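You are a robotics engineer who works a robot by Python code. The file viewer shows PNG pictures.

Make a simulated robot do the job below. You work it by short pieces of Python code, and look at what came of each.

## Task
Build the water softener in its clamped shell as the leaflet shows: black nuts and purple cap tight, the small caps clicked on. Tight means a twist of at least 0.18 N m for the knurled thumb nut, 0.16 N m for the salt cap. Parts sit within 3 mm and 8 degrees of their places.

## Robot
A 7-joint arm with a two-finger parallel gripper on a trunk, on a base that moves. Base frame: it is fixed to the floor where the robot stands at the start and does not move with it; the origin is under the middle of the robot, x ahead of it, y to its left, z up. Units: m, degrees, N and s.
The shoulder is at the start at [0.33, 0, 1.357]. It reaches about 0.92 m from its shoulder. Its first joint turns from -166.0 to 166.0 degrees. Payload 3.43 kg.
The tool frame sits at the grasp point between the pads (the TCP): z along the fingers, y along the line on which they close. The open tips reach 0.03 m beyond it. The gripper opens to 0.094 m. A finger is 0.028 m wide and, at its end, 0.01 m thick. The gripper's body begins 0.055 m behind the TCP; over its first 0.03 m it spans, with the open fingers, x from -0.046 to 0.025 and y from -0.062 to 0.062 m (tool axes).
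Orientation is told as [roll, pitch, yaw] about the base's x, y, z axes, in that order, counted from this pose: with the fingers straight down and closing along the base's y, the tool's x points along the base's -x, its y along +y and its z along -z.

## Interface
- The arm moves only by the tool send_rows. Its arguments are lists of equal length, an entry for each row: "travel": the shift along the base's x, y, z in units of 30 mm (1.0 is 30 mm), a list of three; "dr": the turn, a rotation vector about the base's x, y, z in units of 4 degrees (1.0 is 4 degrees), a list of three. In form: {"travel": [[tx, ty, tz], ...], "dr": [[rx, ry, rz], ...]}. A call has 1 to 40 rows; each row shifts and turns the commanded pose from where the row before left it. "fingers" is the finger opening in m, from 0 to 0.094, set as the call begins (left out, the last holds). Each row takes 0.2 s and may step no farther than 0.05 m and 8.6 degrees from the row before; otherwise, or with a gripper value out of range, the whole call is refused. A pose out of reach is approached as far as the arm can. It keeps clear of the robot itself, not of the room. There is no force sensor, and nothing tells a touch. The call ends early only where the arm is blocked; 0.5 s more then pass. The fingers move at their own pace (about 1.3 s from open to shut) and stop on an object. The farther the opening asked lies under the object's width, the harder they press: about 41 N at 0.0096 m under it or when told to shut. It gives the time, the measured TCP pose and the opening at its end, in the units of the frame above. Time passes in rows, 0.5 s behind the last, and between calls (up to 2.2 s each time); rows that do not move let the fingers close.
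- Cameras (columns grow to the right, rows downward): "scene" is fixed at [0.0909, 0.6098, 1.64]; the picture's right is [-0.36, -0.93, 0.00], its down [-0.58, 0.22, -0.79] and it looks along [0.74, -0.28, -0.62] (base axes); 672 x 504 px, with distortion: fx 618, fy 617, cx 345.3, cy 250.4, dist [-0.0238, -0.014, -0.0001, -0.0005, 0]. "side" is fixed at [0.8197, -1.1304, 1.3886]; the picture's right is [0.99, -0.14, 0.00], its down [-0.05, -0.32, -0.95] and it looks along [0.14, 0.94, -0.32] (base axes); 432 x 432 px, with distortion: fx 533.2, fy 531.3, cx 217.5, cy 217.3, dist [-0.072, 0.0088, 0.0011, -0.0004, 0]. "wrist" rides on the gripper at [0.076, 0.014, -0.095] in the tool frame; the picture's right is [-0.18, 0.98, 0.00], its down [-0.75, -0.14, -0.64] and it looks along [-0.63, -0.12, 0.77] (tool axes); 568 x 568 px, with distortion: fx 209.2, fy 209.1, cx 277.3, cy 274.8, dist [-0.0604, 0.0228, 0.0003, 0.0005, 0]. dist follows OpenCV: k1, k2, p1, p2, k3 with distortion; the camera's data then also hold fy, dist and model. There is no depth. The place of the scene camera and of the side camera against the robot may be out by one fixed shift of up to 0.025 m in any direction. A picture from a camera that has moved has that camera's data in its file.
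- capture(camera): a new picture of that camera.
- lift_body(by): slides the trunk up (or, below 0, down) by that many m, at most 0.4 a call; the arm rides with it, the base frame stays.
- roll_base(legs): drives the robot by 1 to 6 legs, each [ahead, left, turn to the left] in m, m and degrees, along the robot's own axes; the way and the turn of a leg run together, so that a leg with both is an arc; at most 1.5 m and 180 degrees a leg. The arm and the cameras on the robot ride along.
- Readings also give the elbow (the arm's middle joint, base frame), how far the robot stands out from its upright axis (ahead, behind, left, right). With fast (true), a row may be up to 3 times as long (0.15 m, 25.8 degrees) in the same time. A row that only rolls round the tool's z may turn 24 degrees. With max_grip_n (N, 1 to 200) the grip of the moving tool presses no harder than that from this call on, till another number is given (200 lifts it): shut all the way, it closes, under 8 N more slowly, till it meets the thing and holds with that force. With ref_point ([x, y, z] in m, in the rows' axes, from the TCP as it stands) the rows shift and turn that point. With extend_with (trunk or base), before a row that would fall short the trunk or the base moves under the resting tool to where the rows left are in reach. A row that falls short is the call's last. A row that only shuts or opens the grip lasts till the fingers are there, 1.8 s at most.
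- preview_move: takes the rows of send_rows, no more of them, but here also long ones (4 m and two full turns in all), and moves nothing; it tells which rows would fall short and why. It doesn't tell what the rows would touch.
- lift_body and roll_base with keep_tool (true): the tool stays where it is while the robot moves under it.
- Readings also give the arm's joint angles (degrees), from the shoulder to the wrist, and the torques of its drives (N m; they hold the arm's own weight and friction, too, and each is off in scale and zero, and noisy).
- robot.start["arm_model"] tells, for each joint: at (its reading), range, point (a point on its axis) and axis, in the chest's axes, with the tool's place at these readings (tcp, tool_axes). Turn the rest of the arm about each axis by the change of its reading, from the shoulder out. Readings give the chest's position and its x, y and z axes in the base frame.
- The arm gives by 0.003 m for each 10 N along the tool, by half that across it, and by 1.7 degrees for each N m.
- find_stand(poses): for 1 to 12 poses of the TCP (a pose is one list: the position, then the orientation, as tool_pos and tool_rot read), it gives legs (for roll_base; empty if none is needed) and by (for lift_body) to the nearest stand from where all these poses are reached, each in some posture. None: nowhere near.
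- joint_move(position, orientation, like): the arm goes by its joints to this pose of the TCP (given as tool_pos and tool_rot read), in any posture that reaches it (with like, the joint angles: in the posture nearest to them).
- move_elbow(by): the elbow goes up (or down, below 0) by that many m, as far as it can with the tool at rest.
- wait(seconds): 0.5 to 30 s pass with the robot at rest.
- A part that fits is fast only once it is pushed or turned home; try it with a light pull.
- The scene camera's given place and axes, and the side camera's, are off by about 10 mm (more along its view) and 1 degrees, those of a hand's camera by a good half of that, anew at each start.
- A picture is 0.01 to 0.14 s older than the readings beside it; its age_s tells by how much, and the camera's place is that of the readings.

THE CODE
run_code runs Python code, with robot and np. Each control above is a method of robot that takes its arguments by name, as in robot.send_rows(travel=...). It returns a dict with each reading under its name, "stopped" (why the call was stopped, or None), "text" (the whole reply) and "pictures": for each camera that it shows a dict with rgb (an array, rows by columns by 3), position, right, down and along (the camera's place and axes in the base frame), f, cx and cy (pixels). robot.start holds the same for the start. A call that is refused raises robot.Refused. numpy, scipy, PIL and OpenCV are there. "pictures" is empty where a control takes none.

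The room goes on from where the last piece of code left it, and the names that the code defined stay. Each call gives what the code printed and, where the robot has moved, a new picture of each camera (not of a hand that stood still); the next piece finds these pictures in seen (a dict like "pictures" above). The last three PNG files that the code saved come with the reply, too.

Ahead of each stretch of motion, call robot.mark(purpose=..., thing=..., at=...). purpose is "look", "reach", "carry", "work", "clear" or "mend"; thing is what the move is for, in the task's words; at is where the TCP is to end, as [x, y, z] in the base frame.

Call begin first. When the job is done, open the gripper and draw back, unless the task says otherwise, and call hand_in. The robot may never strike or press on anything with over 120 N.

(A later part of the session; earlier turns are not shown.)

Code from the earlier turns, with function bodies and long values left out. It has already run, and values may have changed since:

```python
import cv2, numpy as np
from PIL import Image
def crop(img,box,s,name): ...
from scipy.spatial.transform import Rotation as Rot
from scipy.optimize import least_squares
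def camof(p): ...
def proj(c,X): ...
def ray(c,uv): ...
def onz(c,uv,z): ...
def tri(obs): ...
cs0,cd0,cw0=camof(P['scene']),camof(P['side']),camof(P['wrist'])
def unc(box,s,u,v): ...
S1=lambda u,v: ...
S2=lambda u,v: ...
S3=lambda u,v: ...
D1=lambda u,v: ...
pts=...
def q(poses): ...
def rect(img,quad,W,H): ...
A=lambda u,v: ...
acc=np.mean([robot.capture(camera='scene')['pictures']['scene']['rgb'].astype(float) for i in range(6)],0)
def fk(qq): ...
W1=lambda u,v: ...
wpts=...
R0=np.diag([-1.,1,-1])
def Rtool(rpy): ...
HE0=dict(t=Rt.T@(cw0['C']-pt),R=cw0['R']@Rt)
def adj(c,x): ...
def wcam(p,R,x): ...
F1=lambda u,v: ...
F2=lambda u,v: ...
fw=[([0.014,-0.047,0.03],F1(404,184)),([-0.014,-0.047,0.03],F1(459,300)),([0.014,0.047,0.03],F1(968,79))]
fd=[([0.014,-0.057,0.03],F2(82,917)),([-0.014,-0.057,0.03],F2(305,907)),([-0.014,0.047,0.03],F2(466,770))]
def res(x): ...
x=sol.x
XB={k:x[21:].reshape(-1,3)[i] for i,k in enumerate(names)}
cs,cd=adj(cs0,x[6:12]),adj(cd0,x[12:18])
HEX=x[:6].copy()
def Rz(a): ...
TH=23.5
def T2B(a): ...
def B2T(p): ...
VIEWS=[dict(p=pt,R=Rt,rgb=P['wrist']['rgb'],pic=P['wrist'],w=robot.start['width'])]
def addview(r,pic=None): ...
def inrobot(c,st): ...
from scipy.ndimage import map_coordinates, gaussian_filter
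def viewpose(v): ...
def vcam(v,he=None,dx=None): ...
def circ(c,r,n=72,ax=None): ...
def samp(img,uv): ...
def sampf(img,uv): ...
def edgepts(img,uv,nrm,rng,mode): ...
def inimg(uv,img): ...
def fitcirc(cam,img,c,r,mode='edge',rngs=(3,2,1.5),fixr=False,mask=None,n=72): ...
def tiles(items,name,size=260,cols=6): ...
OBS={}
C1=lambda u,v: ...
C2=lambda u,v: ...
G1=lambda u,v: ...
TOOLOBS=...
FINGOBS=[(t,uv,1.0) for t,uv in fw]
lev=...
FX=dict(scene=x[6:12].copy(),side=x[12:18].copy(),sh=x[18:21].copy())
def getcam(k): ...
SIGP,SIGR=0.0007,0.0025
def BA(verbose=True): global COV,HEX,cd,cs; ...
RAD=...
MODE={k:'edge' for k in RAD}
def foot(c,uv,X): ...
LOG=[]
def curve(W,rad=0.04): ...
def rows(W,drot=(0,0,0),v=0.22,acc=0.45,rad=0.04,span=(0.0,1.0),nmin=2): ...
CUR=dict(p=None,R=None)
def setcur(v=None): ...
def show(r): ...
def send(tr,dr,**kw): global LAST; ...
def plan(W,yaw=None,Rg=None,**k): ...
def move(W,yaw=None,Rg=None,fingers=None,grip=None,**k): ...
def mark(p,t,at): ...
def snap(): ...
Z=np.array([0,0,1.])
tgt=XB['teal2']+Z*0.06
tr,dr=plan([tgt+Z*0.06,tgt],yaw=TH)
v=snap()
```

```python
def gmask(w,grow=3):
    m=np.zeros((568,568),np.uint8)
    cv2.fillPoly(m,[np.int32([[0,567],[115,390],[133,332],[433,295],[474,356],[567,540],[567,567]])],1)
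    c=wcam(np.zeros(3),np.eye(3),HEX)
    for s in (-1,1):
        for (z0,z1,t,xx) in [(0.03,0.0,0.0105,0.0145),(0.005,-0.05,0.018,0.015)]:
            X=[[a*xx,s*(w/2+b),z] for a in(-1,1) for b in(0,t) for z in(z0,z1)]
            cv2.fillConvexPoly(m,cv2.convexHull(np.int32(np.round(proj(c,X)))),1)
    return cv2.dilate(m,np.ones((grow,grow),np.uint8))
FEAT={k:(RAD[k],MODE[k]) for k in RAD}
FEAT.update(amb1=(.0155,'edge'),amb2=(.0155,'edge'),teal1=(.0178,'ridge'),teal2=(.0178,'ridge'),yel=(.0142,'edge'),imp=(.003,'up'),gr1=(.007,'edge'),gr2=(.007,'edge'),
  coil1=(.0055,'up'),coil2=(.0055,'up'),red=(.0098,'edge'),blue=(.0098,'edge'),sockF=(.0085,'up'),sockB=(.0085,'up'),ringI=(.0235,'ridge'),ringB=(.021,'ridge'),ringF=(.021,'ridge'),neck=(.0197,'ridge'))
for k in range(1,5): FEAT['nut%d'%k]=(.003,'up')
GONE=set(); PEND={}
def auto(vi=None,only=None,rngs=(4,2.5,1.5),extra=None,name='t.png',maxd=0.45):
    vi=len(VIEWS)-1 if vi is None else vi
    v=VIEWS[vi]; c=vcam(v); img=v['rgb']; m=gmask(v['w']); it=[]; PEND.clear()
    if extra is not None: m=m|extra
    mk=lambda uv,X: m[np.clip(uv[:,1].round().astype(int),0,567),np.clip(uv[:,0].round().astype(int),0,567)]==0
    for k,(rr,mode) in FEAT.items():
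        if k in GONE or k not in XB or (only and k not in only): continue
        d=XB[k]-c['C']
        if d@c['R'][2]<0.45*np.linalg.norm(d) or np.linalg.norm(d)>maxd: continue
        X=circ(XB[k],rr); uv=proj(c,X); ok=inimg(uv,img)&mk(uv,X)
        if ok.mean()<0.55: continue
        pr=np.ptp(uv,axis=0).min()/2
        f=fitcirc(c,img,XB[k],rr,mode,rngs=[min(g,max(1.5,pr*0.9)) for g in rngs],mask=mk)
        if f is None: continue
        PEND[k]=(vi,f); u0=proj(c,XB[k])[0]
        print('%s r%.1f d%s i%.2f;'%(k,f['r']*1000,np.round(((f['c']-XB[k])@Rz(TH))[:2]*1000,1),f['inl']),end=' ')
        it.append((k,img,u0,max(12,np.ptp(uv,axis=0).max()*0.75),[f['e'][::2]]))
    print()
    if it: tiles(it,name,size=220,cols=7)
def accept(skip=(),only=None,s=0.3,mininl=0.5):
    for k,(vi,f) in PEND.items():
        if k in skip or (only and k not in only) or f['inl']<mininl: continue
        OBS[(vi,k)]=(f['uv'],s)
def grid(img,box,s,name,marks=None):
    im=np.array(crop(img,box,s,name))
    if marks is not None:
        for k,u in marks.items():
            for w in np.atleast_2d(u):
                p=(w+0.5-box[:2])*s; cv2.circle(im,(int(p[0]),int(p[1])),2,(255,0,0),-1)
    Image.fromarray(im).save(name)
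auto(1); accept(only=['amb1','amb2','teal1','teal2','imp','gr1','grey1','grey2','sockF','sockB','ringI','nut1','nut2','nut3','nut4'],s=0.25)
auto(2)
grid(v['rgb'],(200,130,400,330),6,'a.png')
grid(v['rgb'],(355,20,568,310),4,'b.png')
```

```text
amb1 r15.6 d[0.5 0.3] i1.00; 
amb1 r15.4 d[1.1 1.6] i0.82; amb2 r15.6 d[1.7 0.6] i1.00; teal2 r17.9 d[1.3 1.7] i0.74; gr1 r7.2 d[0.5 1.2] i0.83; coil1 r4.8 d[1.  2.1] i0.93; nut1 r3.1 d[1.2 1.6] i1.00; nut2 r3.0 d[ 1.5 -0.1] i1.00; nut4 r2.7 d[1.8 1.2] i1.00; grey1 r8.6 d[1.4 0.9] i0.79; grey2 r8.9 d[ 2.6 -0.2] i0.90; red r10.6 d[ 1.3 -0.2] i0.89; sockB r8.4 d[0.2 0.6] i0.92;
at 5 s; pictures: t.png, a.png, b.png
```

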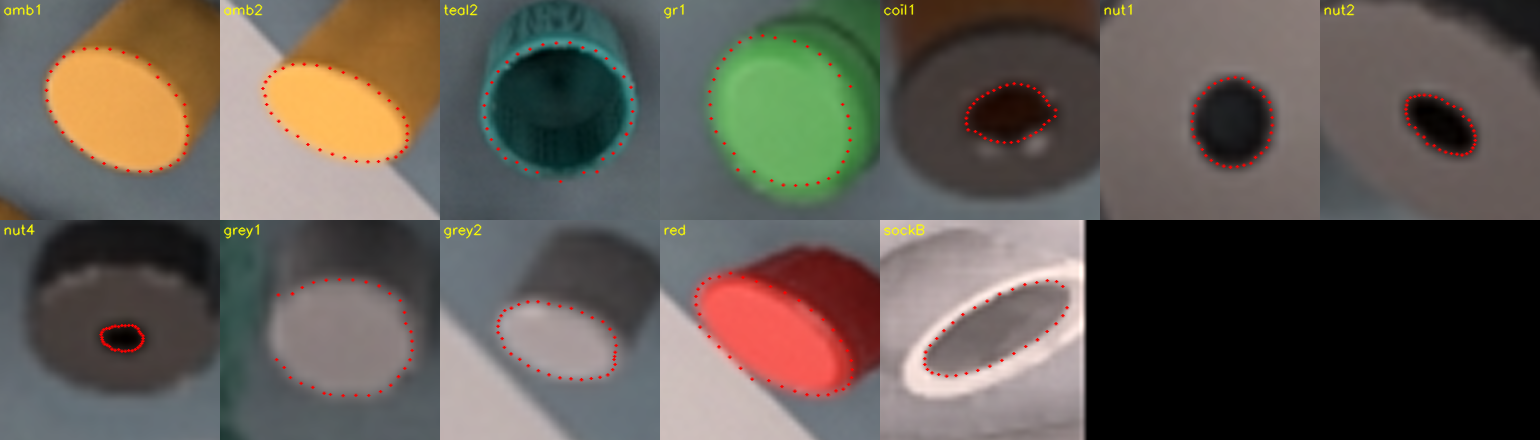

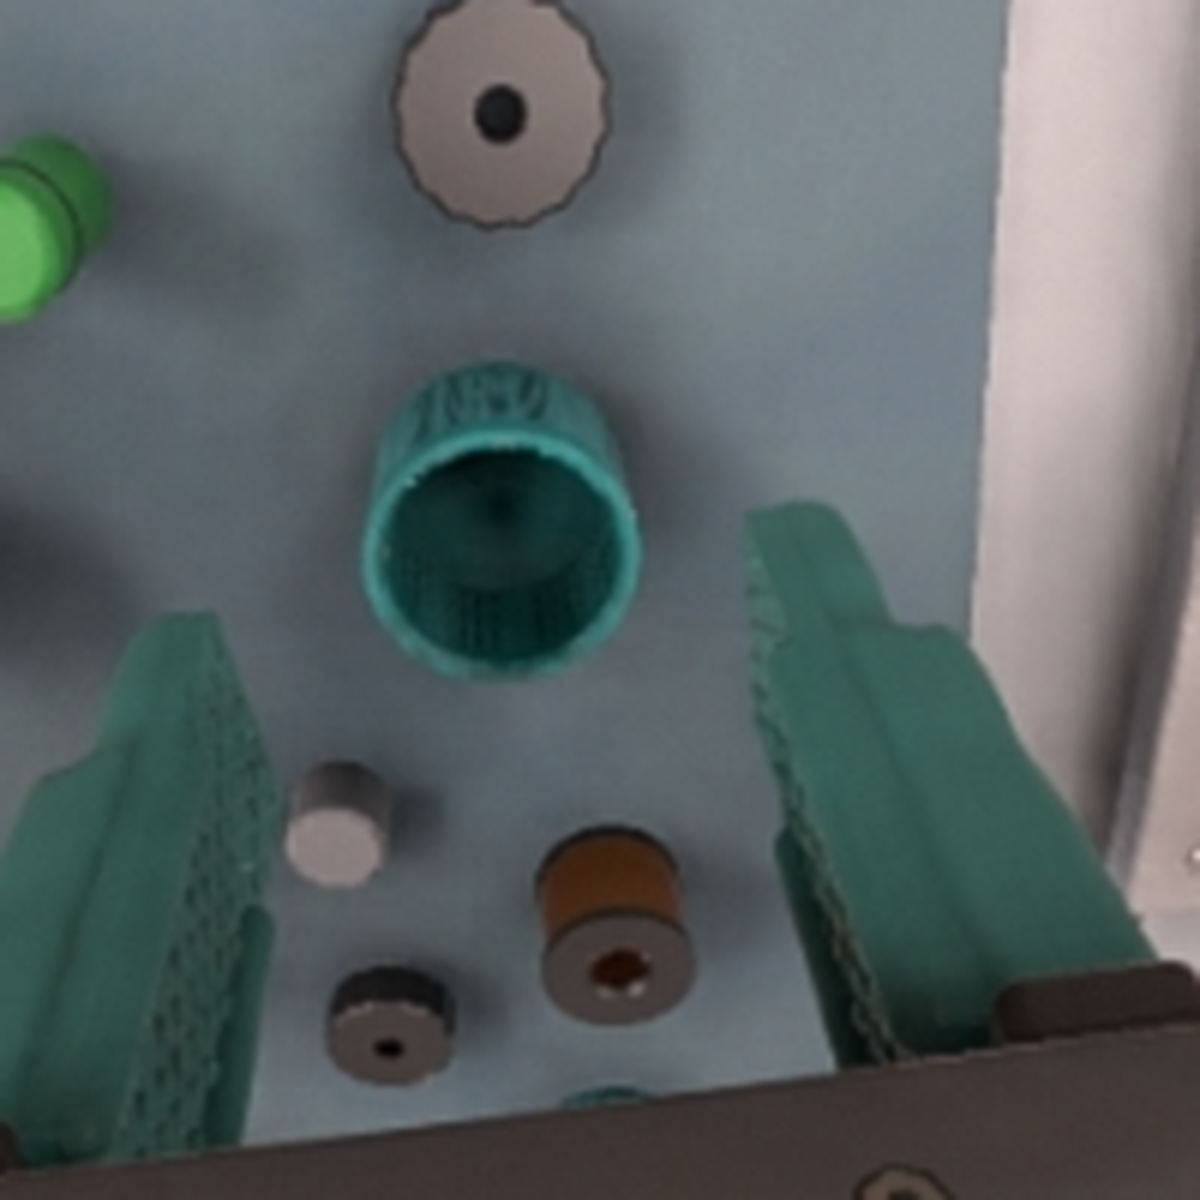

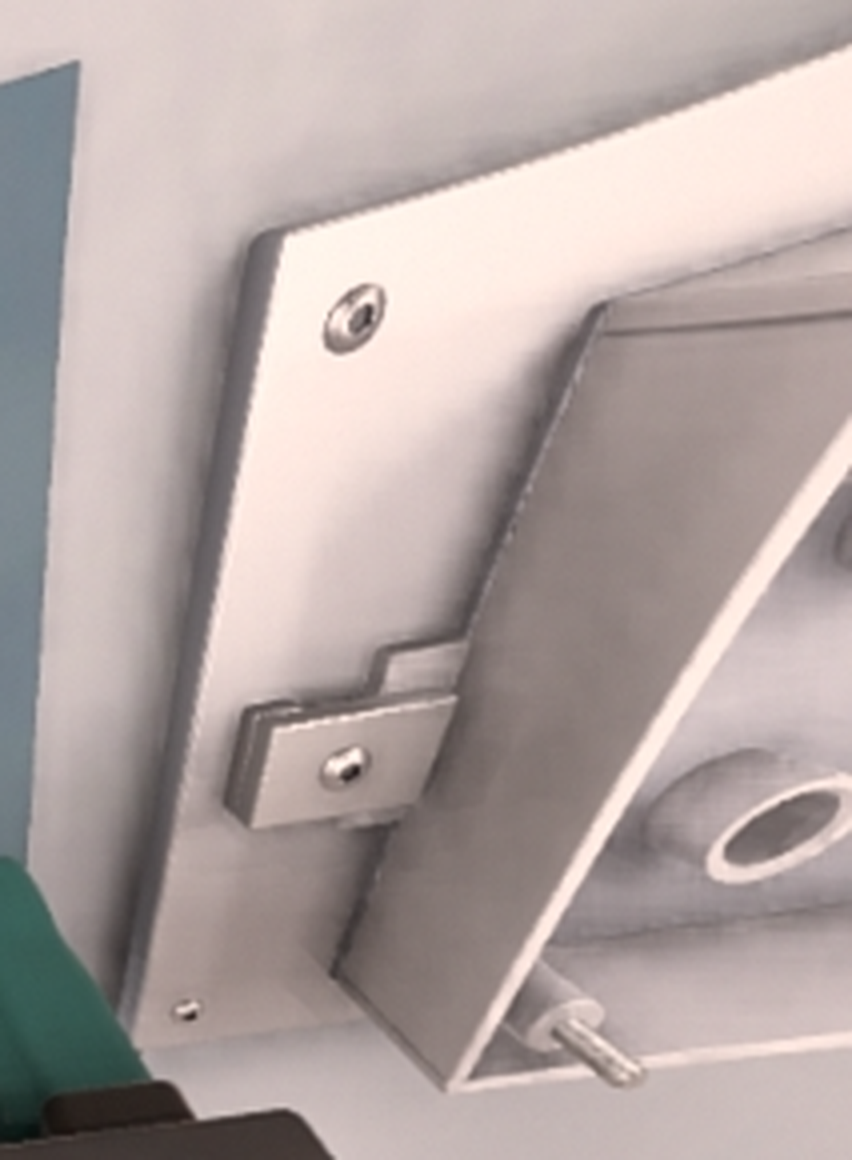

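```python
FEAT.update(teal1=(.0167,'up'),teal2=(.0167,'up'))
auto(1,maxd=0.8,rngs=(2,1.5,1)); accept(only=['amb1','amb2','teal2','imp','gr1','grey1','grey2','sockF','sockB','ringI','nut1','nut2','nut3','nut4','coil1','coil2'],s=0.25)
auto(2); accept(skip=['red','gr1'])
H1=lambda u,v:unc((200,130),6,u,v); H2=lambda u,v:unc((355,20),4,u,v)
for k,a in dict(matD=H2(80,60),scFR=H2(357,319),scBR=H2(187,1010),stBR=H2(628,1074),shBR=H2(447,1093),plFR=H2(282,236),bossBR=H2(565,1024),clR=H2(347,768)).items(): OBS[(2,k)]=(a,0.5)
for k,a in dict(bossBR=C2(480,1022),bossFR=C2(636,472),clR=C2(294,808)).items(): OBS[(1,k)]=(a,0.5)
for k,a in dict(bossBR=S2(879,141),bossFR=S2(1148,290),bossBL=S2(348,517),bossFL=S2(580,677),clL=S2(351,754)).items(): OBS[('scene',k)]=(a,0.5)
for k,a in dict(clR=D1(572,431),bossBL=D1(416,201),bossFL=D1(272,226),bossFR=D1(435,364)).items(): OBS[('side',k)]=(a,0.6)
XB['clL']=T2B([0.002,0.162,0.882])
lev+= [['bossBR','bossFR','bossBL','bossFL'],['clR','clL']]
hw=0.0578/2
FINGOBS+=[([0.014,-hw,0.03],H1(216,610),0.8),([-0.014,-hw,0.03],H1(279,798),1.0),([0.014,hw,0.03],H1(745,512),0.8)]
BA()
c=wcam(np.zeros(3),np.eye(3),HEX)
for t,uv,s in FINGOBS: print(t,proj(c,t)[0]-uv)
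for k in ['teal2','teal1','matD','ringB','ringF','ringI','sockF','sockB','bossBR','stBR','shBR','nut1','amb1']: print(k,B2T(XB[k]))
```

```text
amb1 r15.6 d[0.5 0.3] i1.00; amb2 r15.5 d[ 0.6 -0.7] i1.00; teal1 r15.7 d[0.1 0.1] i1.00; teal2 r16.5 d[ 0.4 -0. ] i1.00; yel r14.4 d[1.4 0.2] i0.99; imp r3.0 d[0.7 0.2] i1.00; gr1 r6.7 d[0.6 0.1] i1.00; gr2 r7.3 d[ 0.4 -0.4] i1.00; coil1 r5.7 d[0.9 0.6] i1.00; coil2 r4.9 d[ 0.8 -0.1] i1.00; nut1 r2.7 d[0.4 0.3] i1.00; nut2 r2.7 d[0.7 0.1] i1.00; nut3 r2.5 d[1.4 0.7] i1.00; nut4 r2.7 d[0.2 0.1] i1.00; grey1 r8.5 d[0.3 0.3] i1.00; grey2 r8.5 d[ 0.8 -0.5] i1.00; red r9.6 d[ 0.1 -0.6] i0.97; blue r10.0 d[-0.1  0.2] i1.00; sockF r8.4 d[ 0.4 -0.7] i1.00; sockB r8.3 d[ 0.  -0.6] i1.00; ringI r23.5 d[ 0.8 -0.9] i1.00; ringB r21.0 d[-0.2 -1.4] i0.61; 
amb1 r15.4 d[1.1 1.6] i0.82; amb2 r15.6 d[1.7 0.6] i1.00; teal2 r16.3 d[0.6 1.9] i0.86; gr1 r7.2 d[0.5 1.2] i0.83; coil1 r4.8 d[1.  2.1] i0.93; nut1 r3.1 d[1.2 1.6] i1.00; nut2 r3.0 d[ 1.5 -0.1] i1.00; nut4 r2.7 d[1.8 1.2] i1.00; grey1 r8.6 d[1.4 0.9] i0.79; grey2 r8.9 d[ 2.6 -0.2] i0.90; red r10.6 d[ 1.3 -0.2] i0.89; sockB r8.4 d[0.2 0.6] i0.92; 
HE [-1.0107 -4.5372 -0.3813 -2.3934 -8.9828  4.2867] sd [0.5    0.4467 0.6999 2.1442 2.3087 2.6824]
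scene 52 med 0.16 [] 
side 48 med 0.27 [] 
0 21 med 0.34 [('shBR', 1.3)] [ 0.2 -0.  -0.  -1.5 -1.5  0.2]
1 35 med 0.16 [] [-0.6  0.3  0.6  0.9  1.9 -0.7]
2 18 med 0.12 [] [ 0.  -0.4 -0.1  0.7 -0.  -0.5]
[0.014, -0.047, 0.03] [ 0.2303 -0.5559]
[-0.014, -0.047, 0.03] [0.5958 1.907 ]
[0.014, 0.047, 0.03] [-0.6182  0.4756]
[0.014, -0.0289, 0.03] [ 0.3627 -0.9501]
[-0.014, -0.0289, 0.03] [1.4762 0.2288]
[0.014, 0.0289, 0.03] [-1.3685 -0.1833]
teal2 [-0.0133 -0.2943  0.8875]
teal1 [ 0.151  -0.2963  0.8876]
matD [-0.112  -0.2198  0.8583]
ringB [0.0315 0.0707 0.8876]
ringF [-0.0261  0.0703  0.8875]
ringI [-0.0252 -0.001   0.8867]
sockF [-0.0263 -0.072   0.8888]
sockB [ 0.0316 -0.0721  0.8889]
bossBR [ 0.054  -0.1219  0.9156]
stBR [ 0.0538 -0.1222  0.9313]
shBR [ 0.0719 -0.1389  0.9153]
nut1 [-0.065  -0.2849  0.8742]
amb1 [-0.0235 -0.3967  0.8948]
at 5 s; pictures: t.png
```

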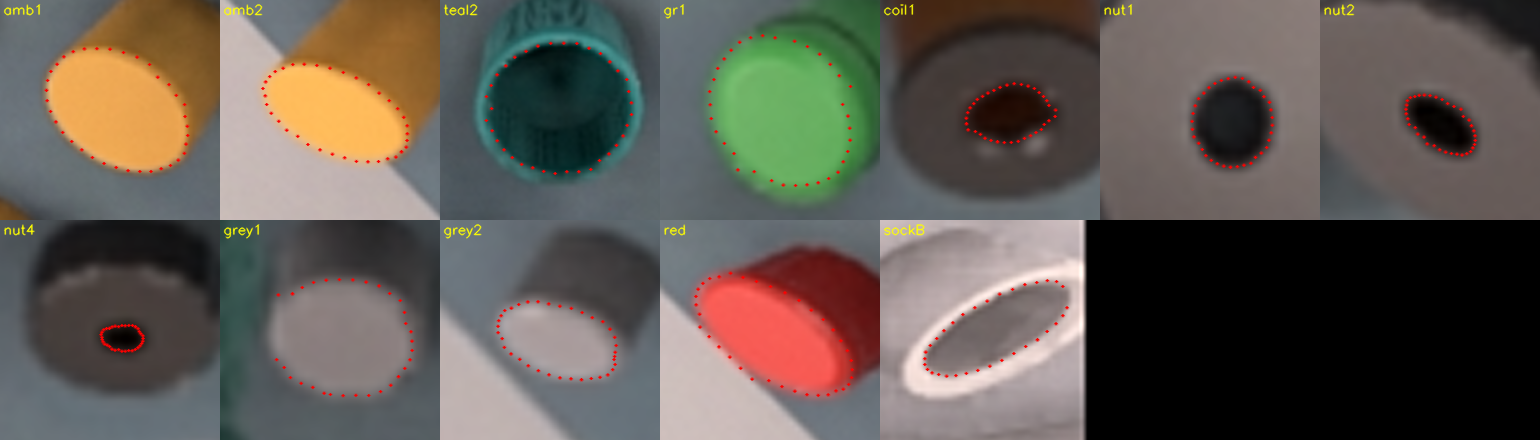

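```python
def grip(w,n=None,nrows=1):
    kw=dict(fingers=w)
    if n is not None: kw['max_grip_n']=n
    return send([[0,0,0]]*nrows,[[0,0,0]]*nrows,**kw)
setcur()
g=XB['teal2']+Z*0.019
mark('reach','teal basket',g)
move([np.r_[g[:2],g[2]+0.02],g],v=0.12,acc=0.3,rad=0.015)
r=grip(0.0,15); v=snap()
auto()
grid(v['rgb'],(200,170,380,330),6,'a.png')
```

```text
t 6.9 T [-0.0121 -0.2953  0.9044] rot [0.0, 0.1, 23.3] w 0.0578 q [-29.2, 71.0, 117.2, 110.7, -61.6, -73.2, -90.5] tq [0.53, 10.6, -11.79, 3.07, -1.09, -0.03, -0.01] stop None
   read-cmd mm [ 1.5 -0.4 -2.1]
t 9.4 T [-0.0131 -0.2947  0.9056] rot [0.0, 0.2, 23.3] w 0.0373 q [-29.3, 71.0, 117.1, 110.7, -61.7, -73.3, -90.3] tq [0.0, 10.03, -11.76, 2.85, -1.11, 0.06, -0.01] stop None
   read-cmd mm [ 0.3 -0.3 -0.9]
view 3 cam-cmd mm [ 1.5 -0.5 -0.9] rot [-0.04  0.15 23.4 ]
amb1 r15.7 d[ 0.8 -0.6] i0.94; amb2 r15.8 d[ 0.9 -1.4] i0.92; teal2 r17.3 d[ 1.7 -1.3] i0.46; gr1 r7.3 d[ 0.7 -0.1] i0.64; nut1 r3.2 d[ 0.7 -0.4] i1.00; nut2 r3.1 d[ 0.6 -1.4] i1.00;
at 9 s; pictures: scene, wrist, side, t.png, a.png
```

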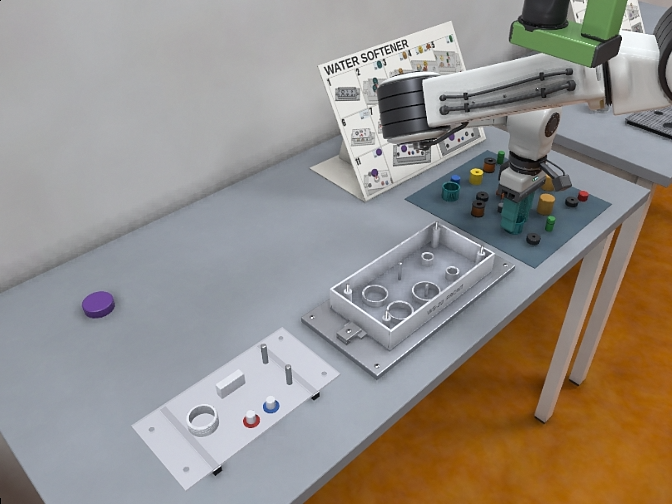

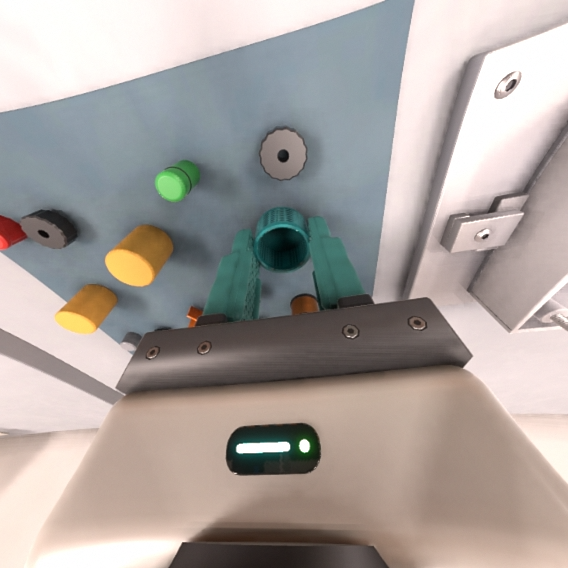

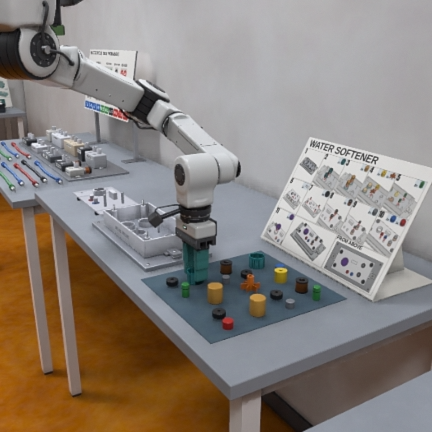

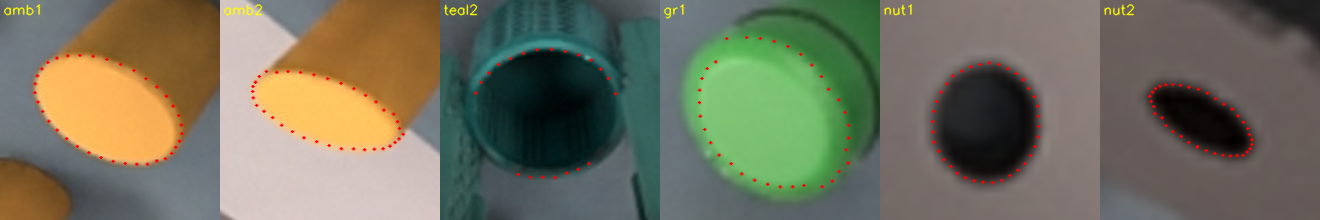

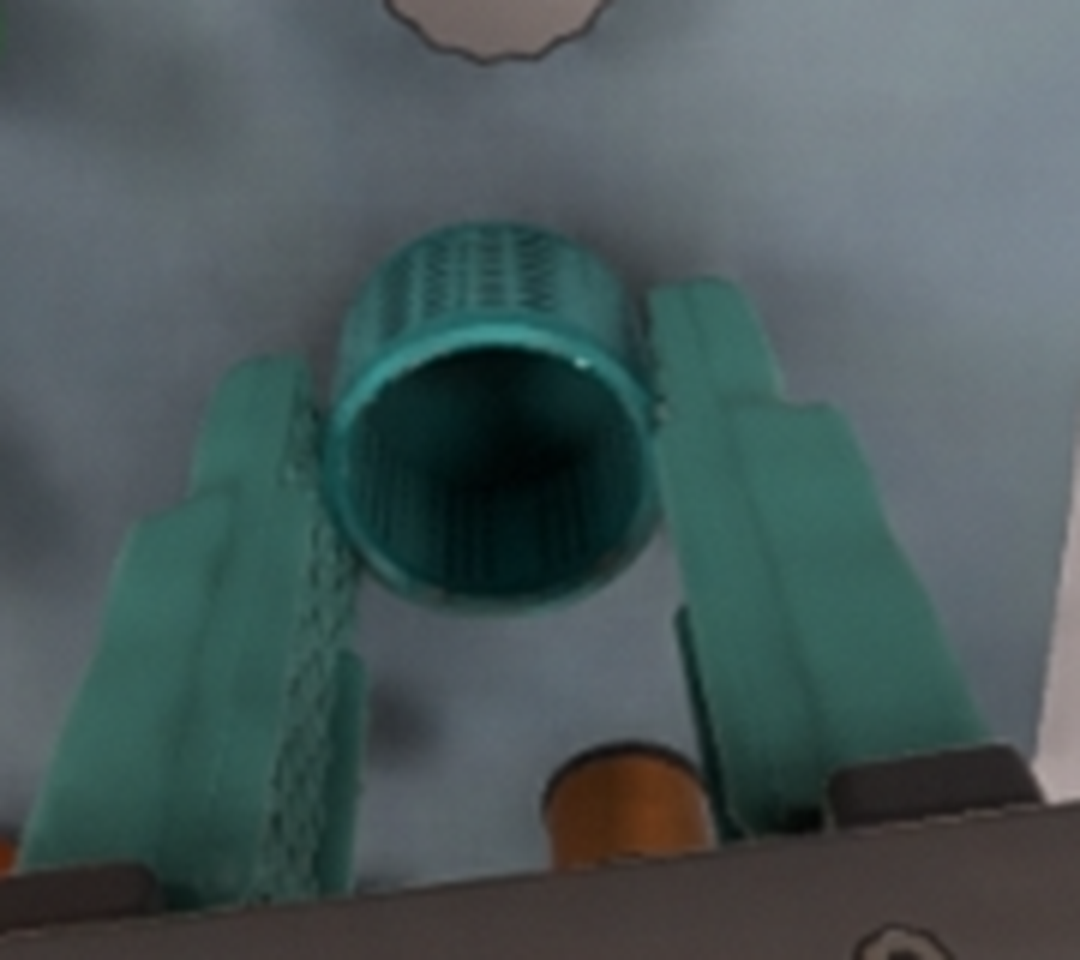

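```python
def silh(cam,c,r,h,n=40,ax=np.array([0,0,1.]),rb=None,sides=8):
    # outline of an upright cylinder (top centre c): near bottom arc, far top arc, two sides
    rb=r if rb is None else rb
    d=cam['C']-c; d=d-ax*(d@ax); D=np.linalg.norm(d); e1=d/D; e2=np.cross(ax,e1); al=np.arccos(min(0.999,r/D))
    a=np.linspace(-al,al,n); b=np.linspace(al,2*np.pi-al,n)
    P_=lambda a,rr,hh:c-ax*hh+rr*(np.cos(a)[:,None]*e1+np.sin(a)[:,None]*e2)
    bot=P_(a,rb,h); top=P_(b,r,0); t=np.linspace(0,1,sides+2)[1:-1,None]
    return np.vstack([bot,bot[-1]+(top[0]-bot[-1])*t,top,top[-1]+(bot[0]-top[-1])*t])
def fitcyl(cam,img,c,r,h,m=None,rngs=(4,2.5,1.5),fixr=False,mode='edge',part=None,ax=np.array([0,0,1.])):
    c=np.array(c,float)
    for rng in rngs:
        X=silh(cam,c,r,h,ax=ax); uv=proj(cam,X); t=np.roll(uv,-1,0)-np.roll(uv,1,0); nr=np.c_[t[:,1],-t[:,0]]; nr/=np.linalg.norm(nr,axis=1,keepdims=True)
        nr*=np.sign(((uv-uv.mean(0))*nr).sum(1))[:,None]
        e,sc=edgepts(img,uv,nr,rng,mode); ok=(sc>0.15*np.percentile(sc,75))&(sc>0)&inimg(uv,img)
        if m is not None: ok&=m[np.clip(uv[:,1].round().astype(int),0,567),np.clip(uv[:,0].round().astype(int),0,567)]==0
        if part=='bot': ok[48:88]=False
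        if part=='top': ok[:40]=False
        def f(x): return ((proj(cam,silh(cam,np.array([x[0],x[1],c[2]]),r if fixr else x[2],h,ax=ax))-e)*nr).sum(1)[ok]
        s=least_squares(f,[c[0],c[1],r],loss='cauchy',f_scale=0.3,x_scale=1e-3)
        c[:2]=s.x[:2]; r=r if fixr else s.x[2]
    return dict(c=c,r=r,uv=proj(cam,c)[0],inl=float((np.abs(s.fun)<0.5).mean()),e=e[ok],mod=proj(cam,silh(cam,c,r,h,ax=ax)))
def toolpose(v): return v['p2']+v['dx'][:3],Rot.from_rotvec(v['dx'][3:]).as_matrix()@v['R']
GONE.add('teal2')
accept(skip=['teal2','gr1'])
grid(v['rgb'],(420,30,568,345),4,'b.png')
BA()
ZM=XB['matD'][2]
f=fitcyl(vcam(v),v['rgb'],XB['teal2'],0.019,XB['teal2'][2]-ZM,gmask(v['w'],5))
p,R=toolpose(v); print(f['r'],f['inl'],'in tool',R.T@(f['c']-p),'map',R.T@(XB['teal2']-p))
tiles([('held',v['rgb'],f['uv'],45,[f['e'],f['mod'][::2]])],'a.png',size=700)
```

```text
HE [-0.9726 -4.5695 -0.24   -2.7619 -9.615   4.3951] sd [0.4815 0.4166 0.6803 1.9506 2.191  2.6327]
scene 52 med 0.17 [] 
side 48 med 0.28 [] 
0 21 med 0.35 [('shBR', 1.3)] [ 0.2 -0.  -0.1 -1.6 -1.3  0.1]
1 35 med 0.15 [] [-0.5  0.2  0.7  0.6  1.9 -0.9]
2 18 med 0.12 [] [ 0.2 -0.3  0.   0.2 -0.1 -0.7]
3 4 med 0.08 [] [-0.4  0.1 -0.2  1.   0.   0.5]
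0.01855845928135396 0.7868852459016393 in tool [-0.0006 -0.0002  0.0178] map [0.0005 0.0007 0.0178]
at 9 s; pictures: b.png, a.png
```

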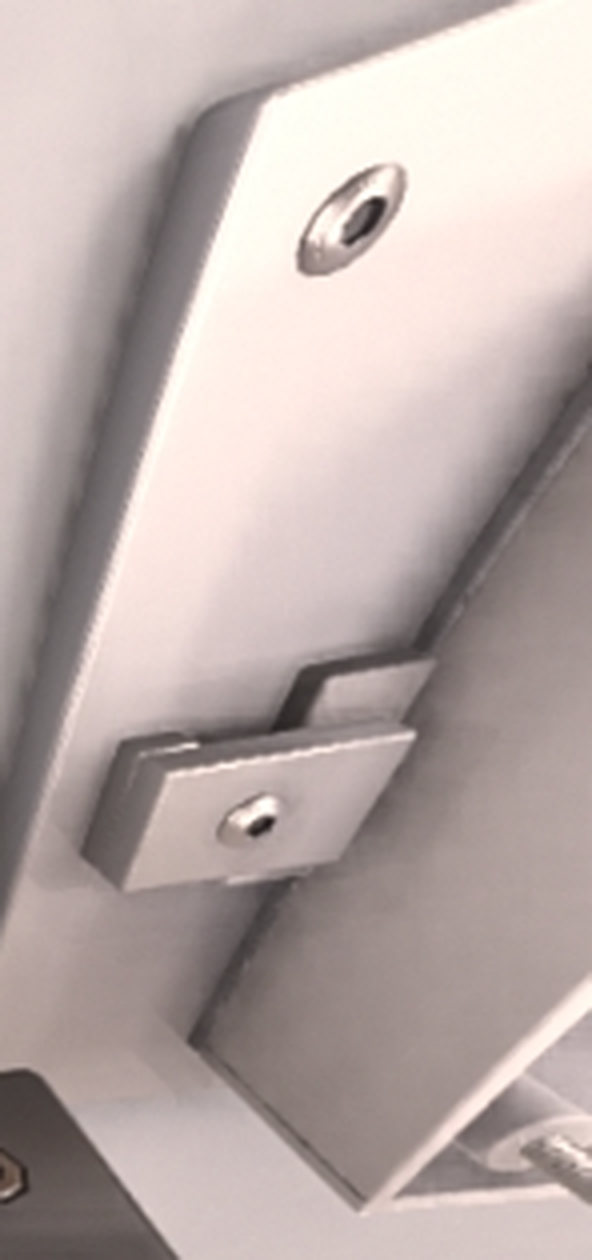

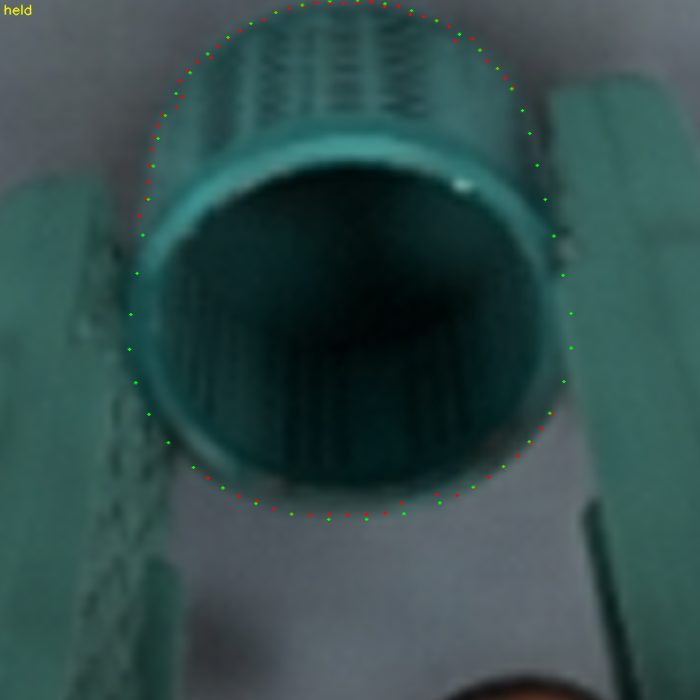

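```python
K1=lambda u,v:unc((420,30),4,u,v)
for k,a in dict(scFR=K1(356,217),clR=K1(255,821),shBR=K1(360,1213),plFR=K1(272,97)).items(): OBS[(3,k)]=(a,0.6)
BA(0); setcur()
HELD=dict(t=np.array([-0.0003,-0.0001,0.0178]),h=0.0292,r=0.0186)
def up(p,z): return np.array([p[0],p[1],z])
tg=up(XB['ringB'],0.965)
mark('carry','teal basket',up(XB['ringB'],0.921))
r=move([up(CUR['p'],1.015),up(tg,1.015),tg],rad=[0.05,0.035]); v=snap()
auto()
grid(v['rgb'],(60,20,500,340),3.4,'a.png')
```

```text
t 12.6 T [0.0329 0.0701 0.9643] rot [0.1, 0.0, 23.3] w 0.0373 q [-86.5, 77.9, 110.9, 107.3, -71.4, -74.3, -25.7] tq [0.63, 11.9, -13.19, 2.2, -1.07, 0.0, -0.11] stop None
   read-cmd mm [ 1.2 -0.  -0.7]
view 4 cam-cmd mm [ 0.7  0.5 -1.6] rot [ 0.16 -0.02 23.52]
sockF r8.4 d[2.3 1.2] i1.00; sockB r8.4 d[1.9 1.3] i1.00; ringI r23.5 d[1.2 1.9] i0.81; ringB r21.6 d[ 2.5 -0.8] i0.57; ringF r21.0 d[ 0.7 -0.2] i0.78;
at 13 s; pictures: scene, wrist, side, t.png, a.png
```

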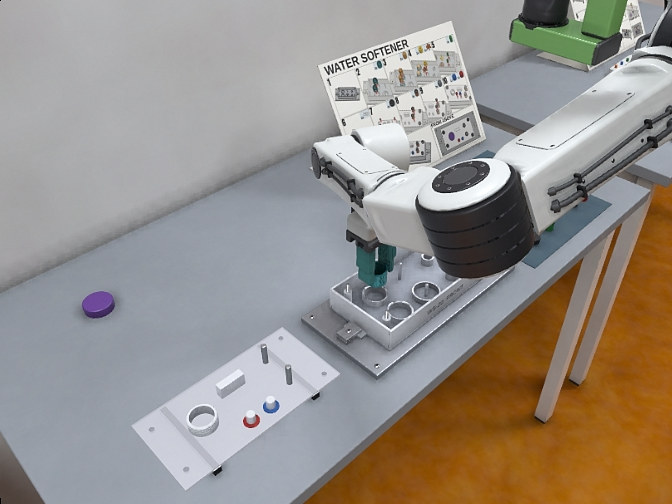

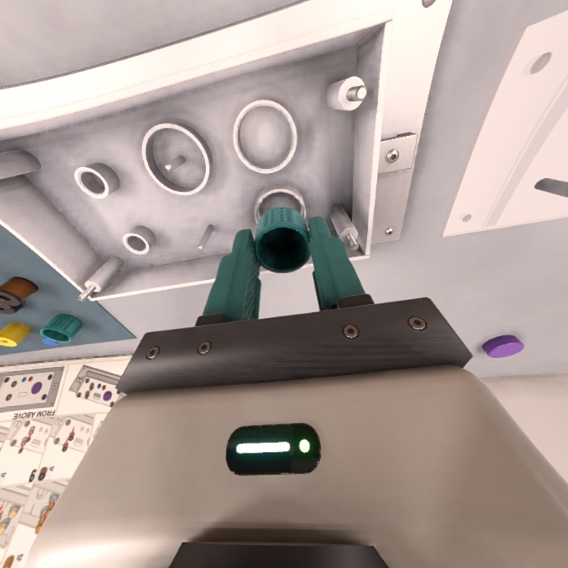

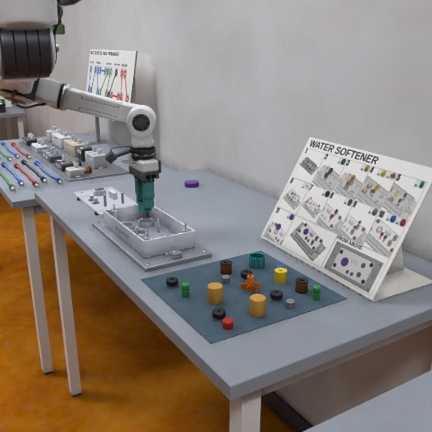

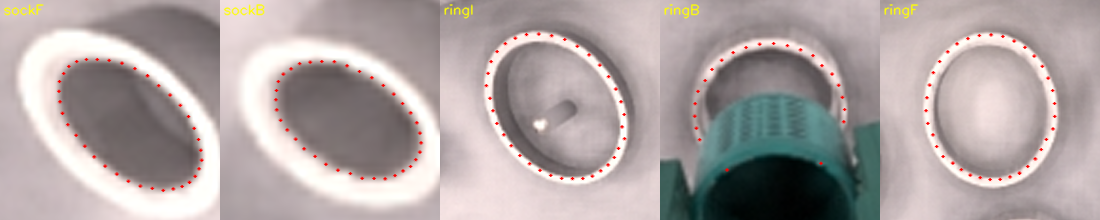

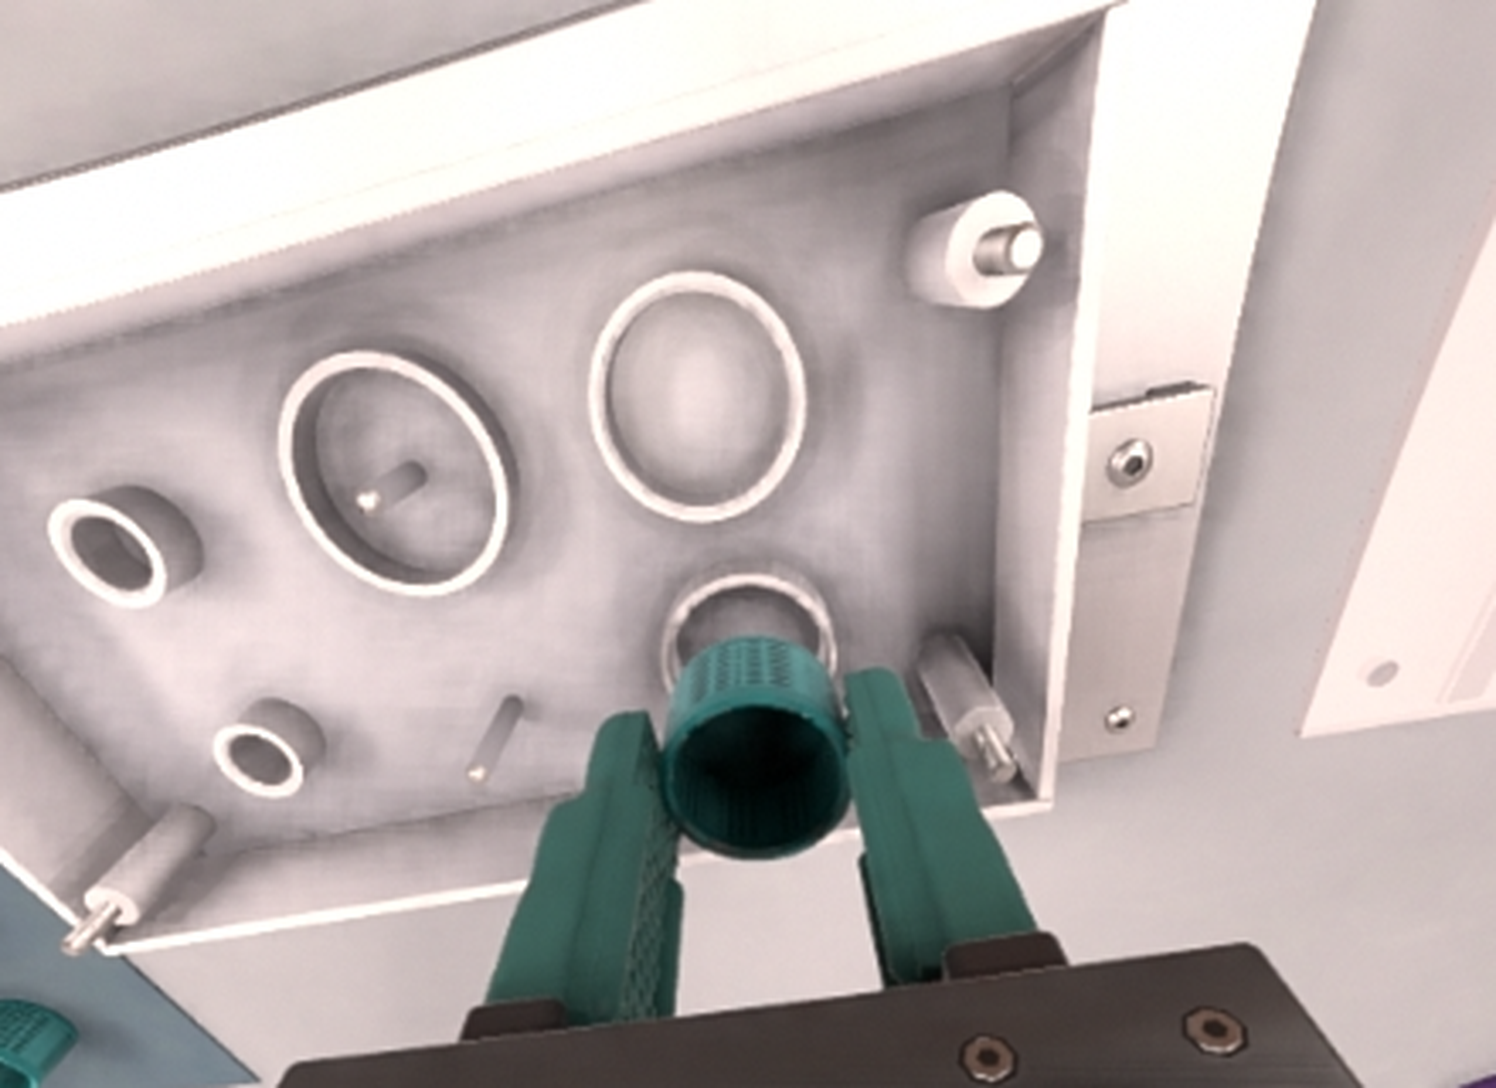

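```python
_fitcirc=fitcirc
def fitcirc(cam,img,c,r,mode='edge',**k):
    if mode!='band': return _fitcirc(cam,img,c,r,mode,**k)
    f=_fitcirc(cam,img,c,r,'ridge',**k)
    if f is None: return None
    k['rngs']=(1.5,1.2); hw=0.00125 if r>0.015 else 0.002
    a=_fitcirc(cam,img,f['c'],f['r']-hw,'up',**k); b=_fitcirc(cam,img,f['c'],f['r']+hw,'down',**k)
    if a is None or b is None: return f
    c=(a['c']+b['c'])/2
    return dict(c=c,r=(a['r']+b['r'])/2,uv=proj(cam,c)[0],inl=(a['inl']+b['inl'])/2,e=np.vstack([a['e'],b['e']]),rr=(a['r'],b['r']))
def heldmask(grow=5):
    m=np.zeros((568,568),np.uint8)
    if HELD is None: return m
    c=wcam(np.zeros(3),np.eye(3),HEX)
    X=np.vstack([circ(HELD['t'],HELD['r']),circ(HELD['t']+Z*HELD['h'],HELD['r'])])
    cv2.fillConvexPoly(m,cv2.convexHull(np.int32(np.round(proj(c,X)))),1)
    return cv2.dilate(m,np.ones((grow,grow),np.uint8))
FEAT.update(ringI=(.0235,'band'),ringB=(.021,'band'),ringF=(.021,'band'))
for k in ['bossBR','bossFR','bossBL','bossFL']: FEAT[k]=(.0065,'edge')
auto(extra=heldmask()); print({k:np.round(np.array(f['rr'])*1000,2) for k,(vi,f) in PEND.items() if 'rr' in f})
def peek(names,v=None,half=12,name='b.png',cam=None,img=None,size=288):
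    if cam is None:
        v=v or VIEWS[-1]; cam=vcam(v); img=v['rgb']
    global PK; PK={}; it=[]
    for k in names:
        u=proj(cam,XB[k])[0]; PK[k]=(u,size/(2*half),len(it)%5*size+size/2,len(it)//5*size+size/2); it.append((k,img,u,half,[u]))
    tiles(it,name,size=size,cols=5)
def pk(k,x,y): u,s,cx,cy=PK[k]; return u+np.array([x-cx,y-cy])/s
peek(['stFL','stBL','stBR','pin','ipin','shBR','shBL','clL','scBL','purple'])
grid(v['rgb'],(430,5,568,250),5,'a.png')
```

```text
sockF r8.4 d[2.3 1.2] i1.00; sockB r8.4 d[1.9 1.3] i1.00; ringI r23.4 d[2.  1.7] i1.00; ringF r21.0 d[ 1.7 -0.3] i0.85; bossBR r4.8 d[ 1.2 -0.7] i0.60; bossFL r7.0 d[ 2.1 -0. ] i0.76; 
{'ringI': array([22.04, 24.76]), 'ringF': array([19.45, 22.46])}
at 13 s; pictures: t.png, b.png, a.png
```

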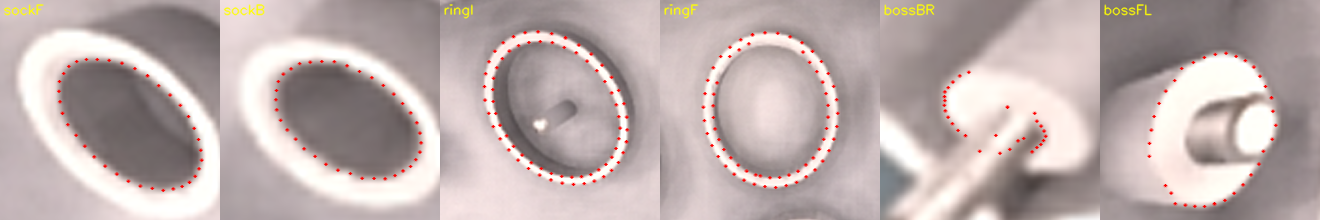

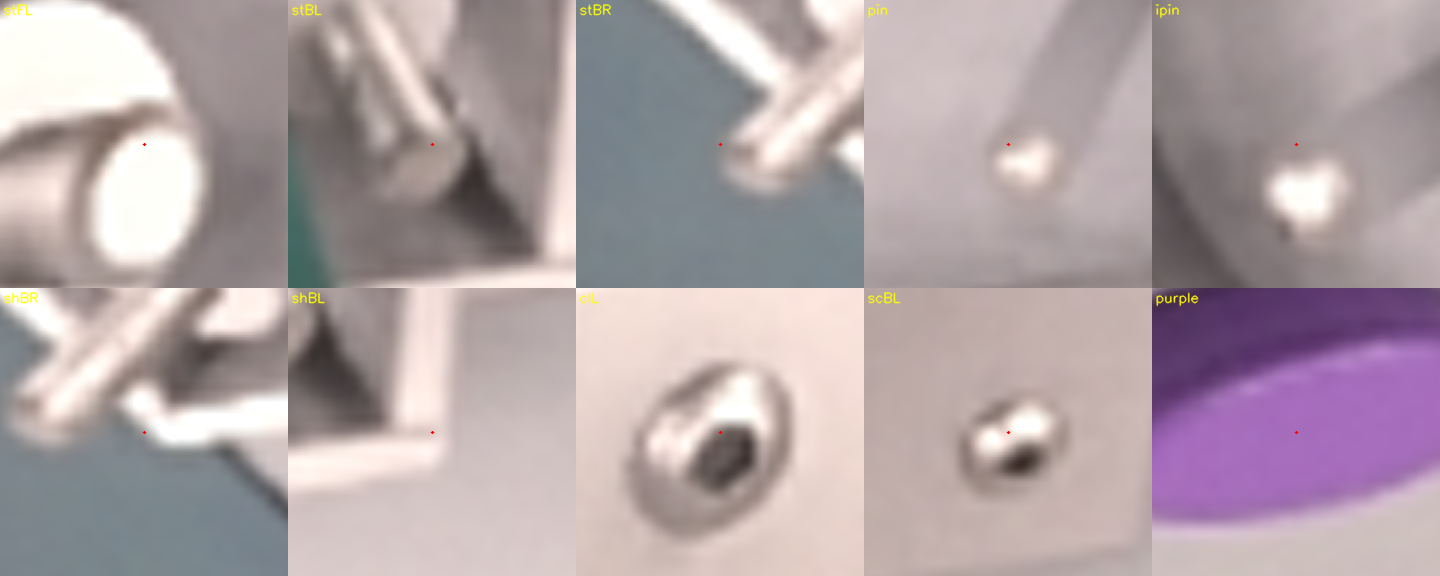

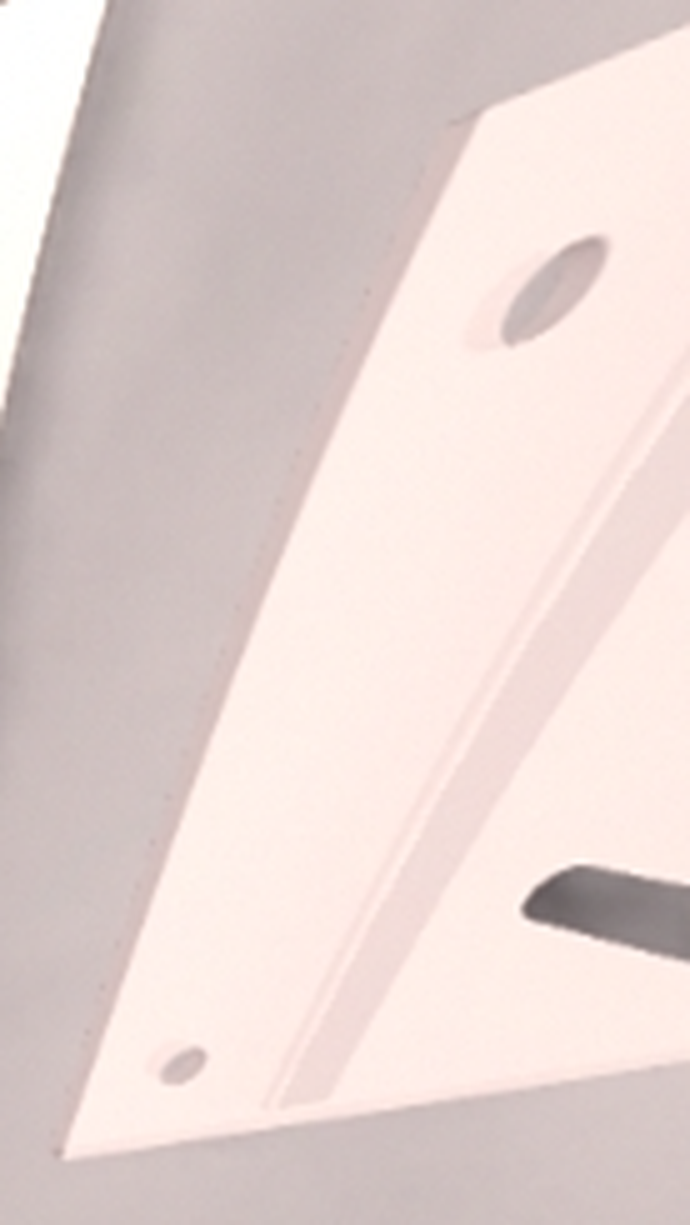

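```python
accept(skip=['bossBR'],s=0.2)
for k,a in dict(stFL=(147,197),stBL=(422,165),stBR=(758,166),pin=(1027,163),ipin=(1306,196),shBR=(163,447),shBL=(443,466),clL=(720,456),scBL=(1017,455)).items(): OBS[(4,k)]=(pk(k,*a),0.45)
L1=lambda u,v:unc((430,5),5,u,v)
for k,a in dict(lidFR=L1(482,110),lidBR=L1(64,1160),hFR=L1(556,291),hBR=L1(184,1066)).items(): OBS[(4,k)]=(a,0.4)
for k,a in dict(lidFR=S3(1323,351),lidBR=S3(975,72),hFR=S3(1225,350),hBR=S3(965,138),hFL=S3(396,925),hBL=S3(189,686)).items(): OBS[('scene',k)]=(a,0.4)
XB['hFL']=onz(cs,OBS[('scene','hFL')][0],0.874)[0]; XB['hBL']=onz(cs,OBS[('scene','hBL')][0],0.874)[0]
lev.remove(['lidFL','lidBL']); lev.append(['lidFL','lidBL','lidFR','lidBR','hFR','hBR','hFL','hBL'])
for k in ['ringB','ringF','ringI','sockF','sockB']:
    f=fitcirc(cs,acc,XB[k],FEAT[k][0] if 'ring' in k else 0.0104,'ridge',rngs=(2,1.5,1)); OBS[('scene',k)]=(f['uv'],0.25)
BA()
m=gmask(v['w'])|heldmask(); mk=lambda uv,X: m[np.clip(uv[:,1].round().astype(int),0,567),np.clip(uv[:,0].round().astype(int),0,567)]==0
fr=fitcirc(vcam(v),v['rgb'],XB['ringB'],0.021,'band',mask=mk,fixr=True,n=144)
print('ringB',B2T(fr['c']),B2T(XB['ringB']))
def inhand(v=None,rngs=(3,2,1.5),name='h.png',**k):
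    v=v or VIEWS[-1]; p,R=toolpose(v)
    f=fitcyl(vcam(v),v['rgb'],p+R@HELD['t'],HELD['r'],HELD['h'],gmask(v['w'],4),rngs=rngs,ax=-R[:,2],**k)
    t=R.T@(f['c']-p); print('in hand',np.round(t*1000,2),'r %.2f inl %.2f'%(f['r']*1000,f['inl']))
    if name: tiles([('held',v['rgb'],f['mod'].mean(0),np.ptp(f['mod'],axis=0).max()*0.5+22,[f['e'],f['mod'][::3]])],name,size=640)
    return t
inhand(part='bot'); inhand()
for k in ['ringB','ringF','ringI','ipin','pin','sockF','sockB','stFL','bossFL','stBL','bossBL','stBR','bossBR','stFR','bossFR','hFR','hBR','hFL','hBL','matD']: print(k,B2T(XB[k]))
print(B2T(toolpose(v)[0]))
```

```text
HE [-1.0134 -4.2299 -0.4338 -2.0436 -8.8934  7.4049] sd [0.4628 0.366  0.6566 1.6108 1.9944 1.8832]
scene 59 med 0.19 [] 
side 48 med 0.29 [] 
1 35 med 0.16 [] [-0.5  0.2  0.8  1.   1.9 -0.7]
2 18 med 0.13 [] [ 0.4 -0.3  0.1  0.6  0.6 -0.6]
3 8 med 0.22 [] [-0.2  0.1 -0.6  0.2 -1.5  0.9]
4 18 med 0.10 [] [-0.5 -0.4  0.2 -1.2  0.5 -2. ]
ringB [0.033  0.0697 0.8877] [0.0328 0.0704 0.8877]
in hand [-1.9  -0.14 17.8 ] r 19.54 inl 0.76
in hand [-0.45 -0.14 17.8 ] r 18.65 inl 0.82
ringB [0.0328 0.0704 0.8877]
ringF [-0.0247  0.0699  0.8875]
ringI [-0.0238 -0.      0.8856]
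ipin [-0.0242  0.0002  0.9008]
pin [0.0373 0.0002 0.9119]
sockF [-0.0251 -0.0717  0.8887]
sockB [ 0.0327 -0.0721  0.8887]
stFL [-0.0393  0.1223  0.9316]
bossFL [-0.0394  0.1219  0.9157]
stBL [0.0488 0.1219 0.9315]
bossBL [0.0484 0.1216 0.9157]
stBR [ 0.0551 -0.1223  0.9315]
bossBR [ 0.055  -0.1221  0.9157]
stFR [-0.0486 -0.1215  0.9316]
bossFR [-0.0491 -0.1213  0.9156]
hFR [-0.0271  0.248   0.8744]
hBR [0.0768 0.2475 0.8744]
hFL [-0.0176  0.4923  0.8744]
hBL [0.0704 0.492  0.8744]
matD [-0.1114 -0.2195  0.8584]
[0.0321 0.0706 0.9635]
at 13 s; pictures: h.png
```

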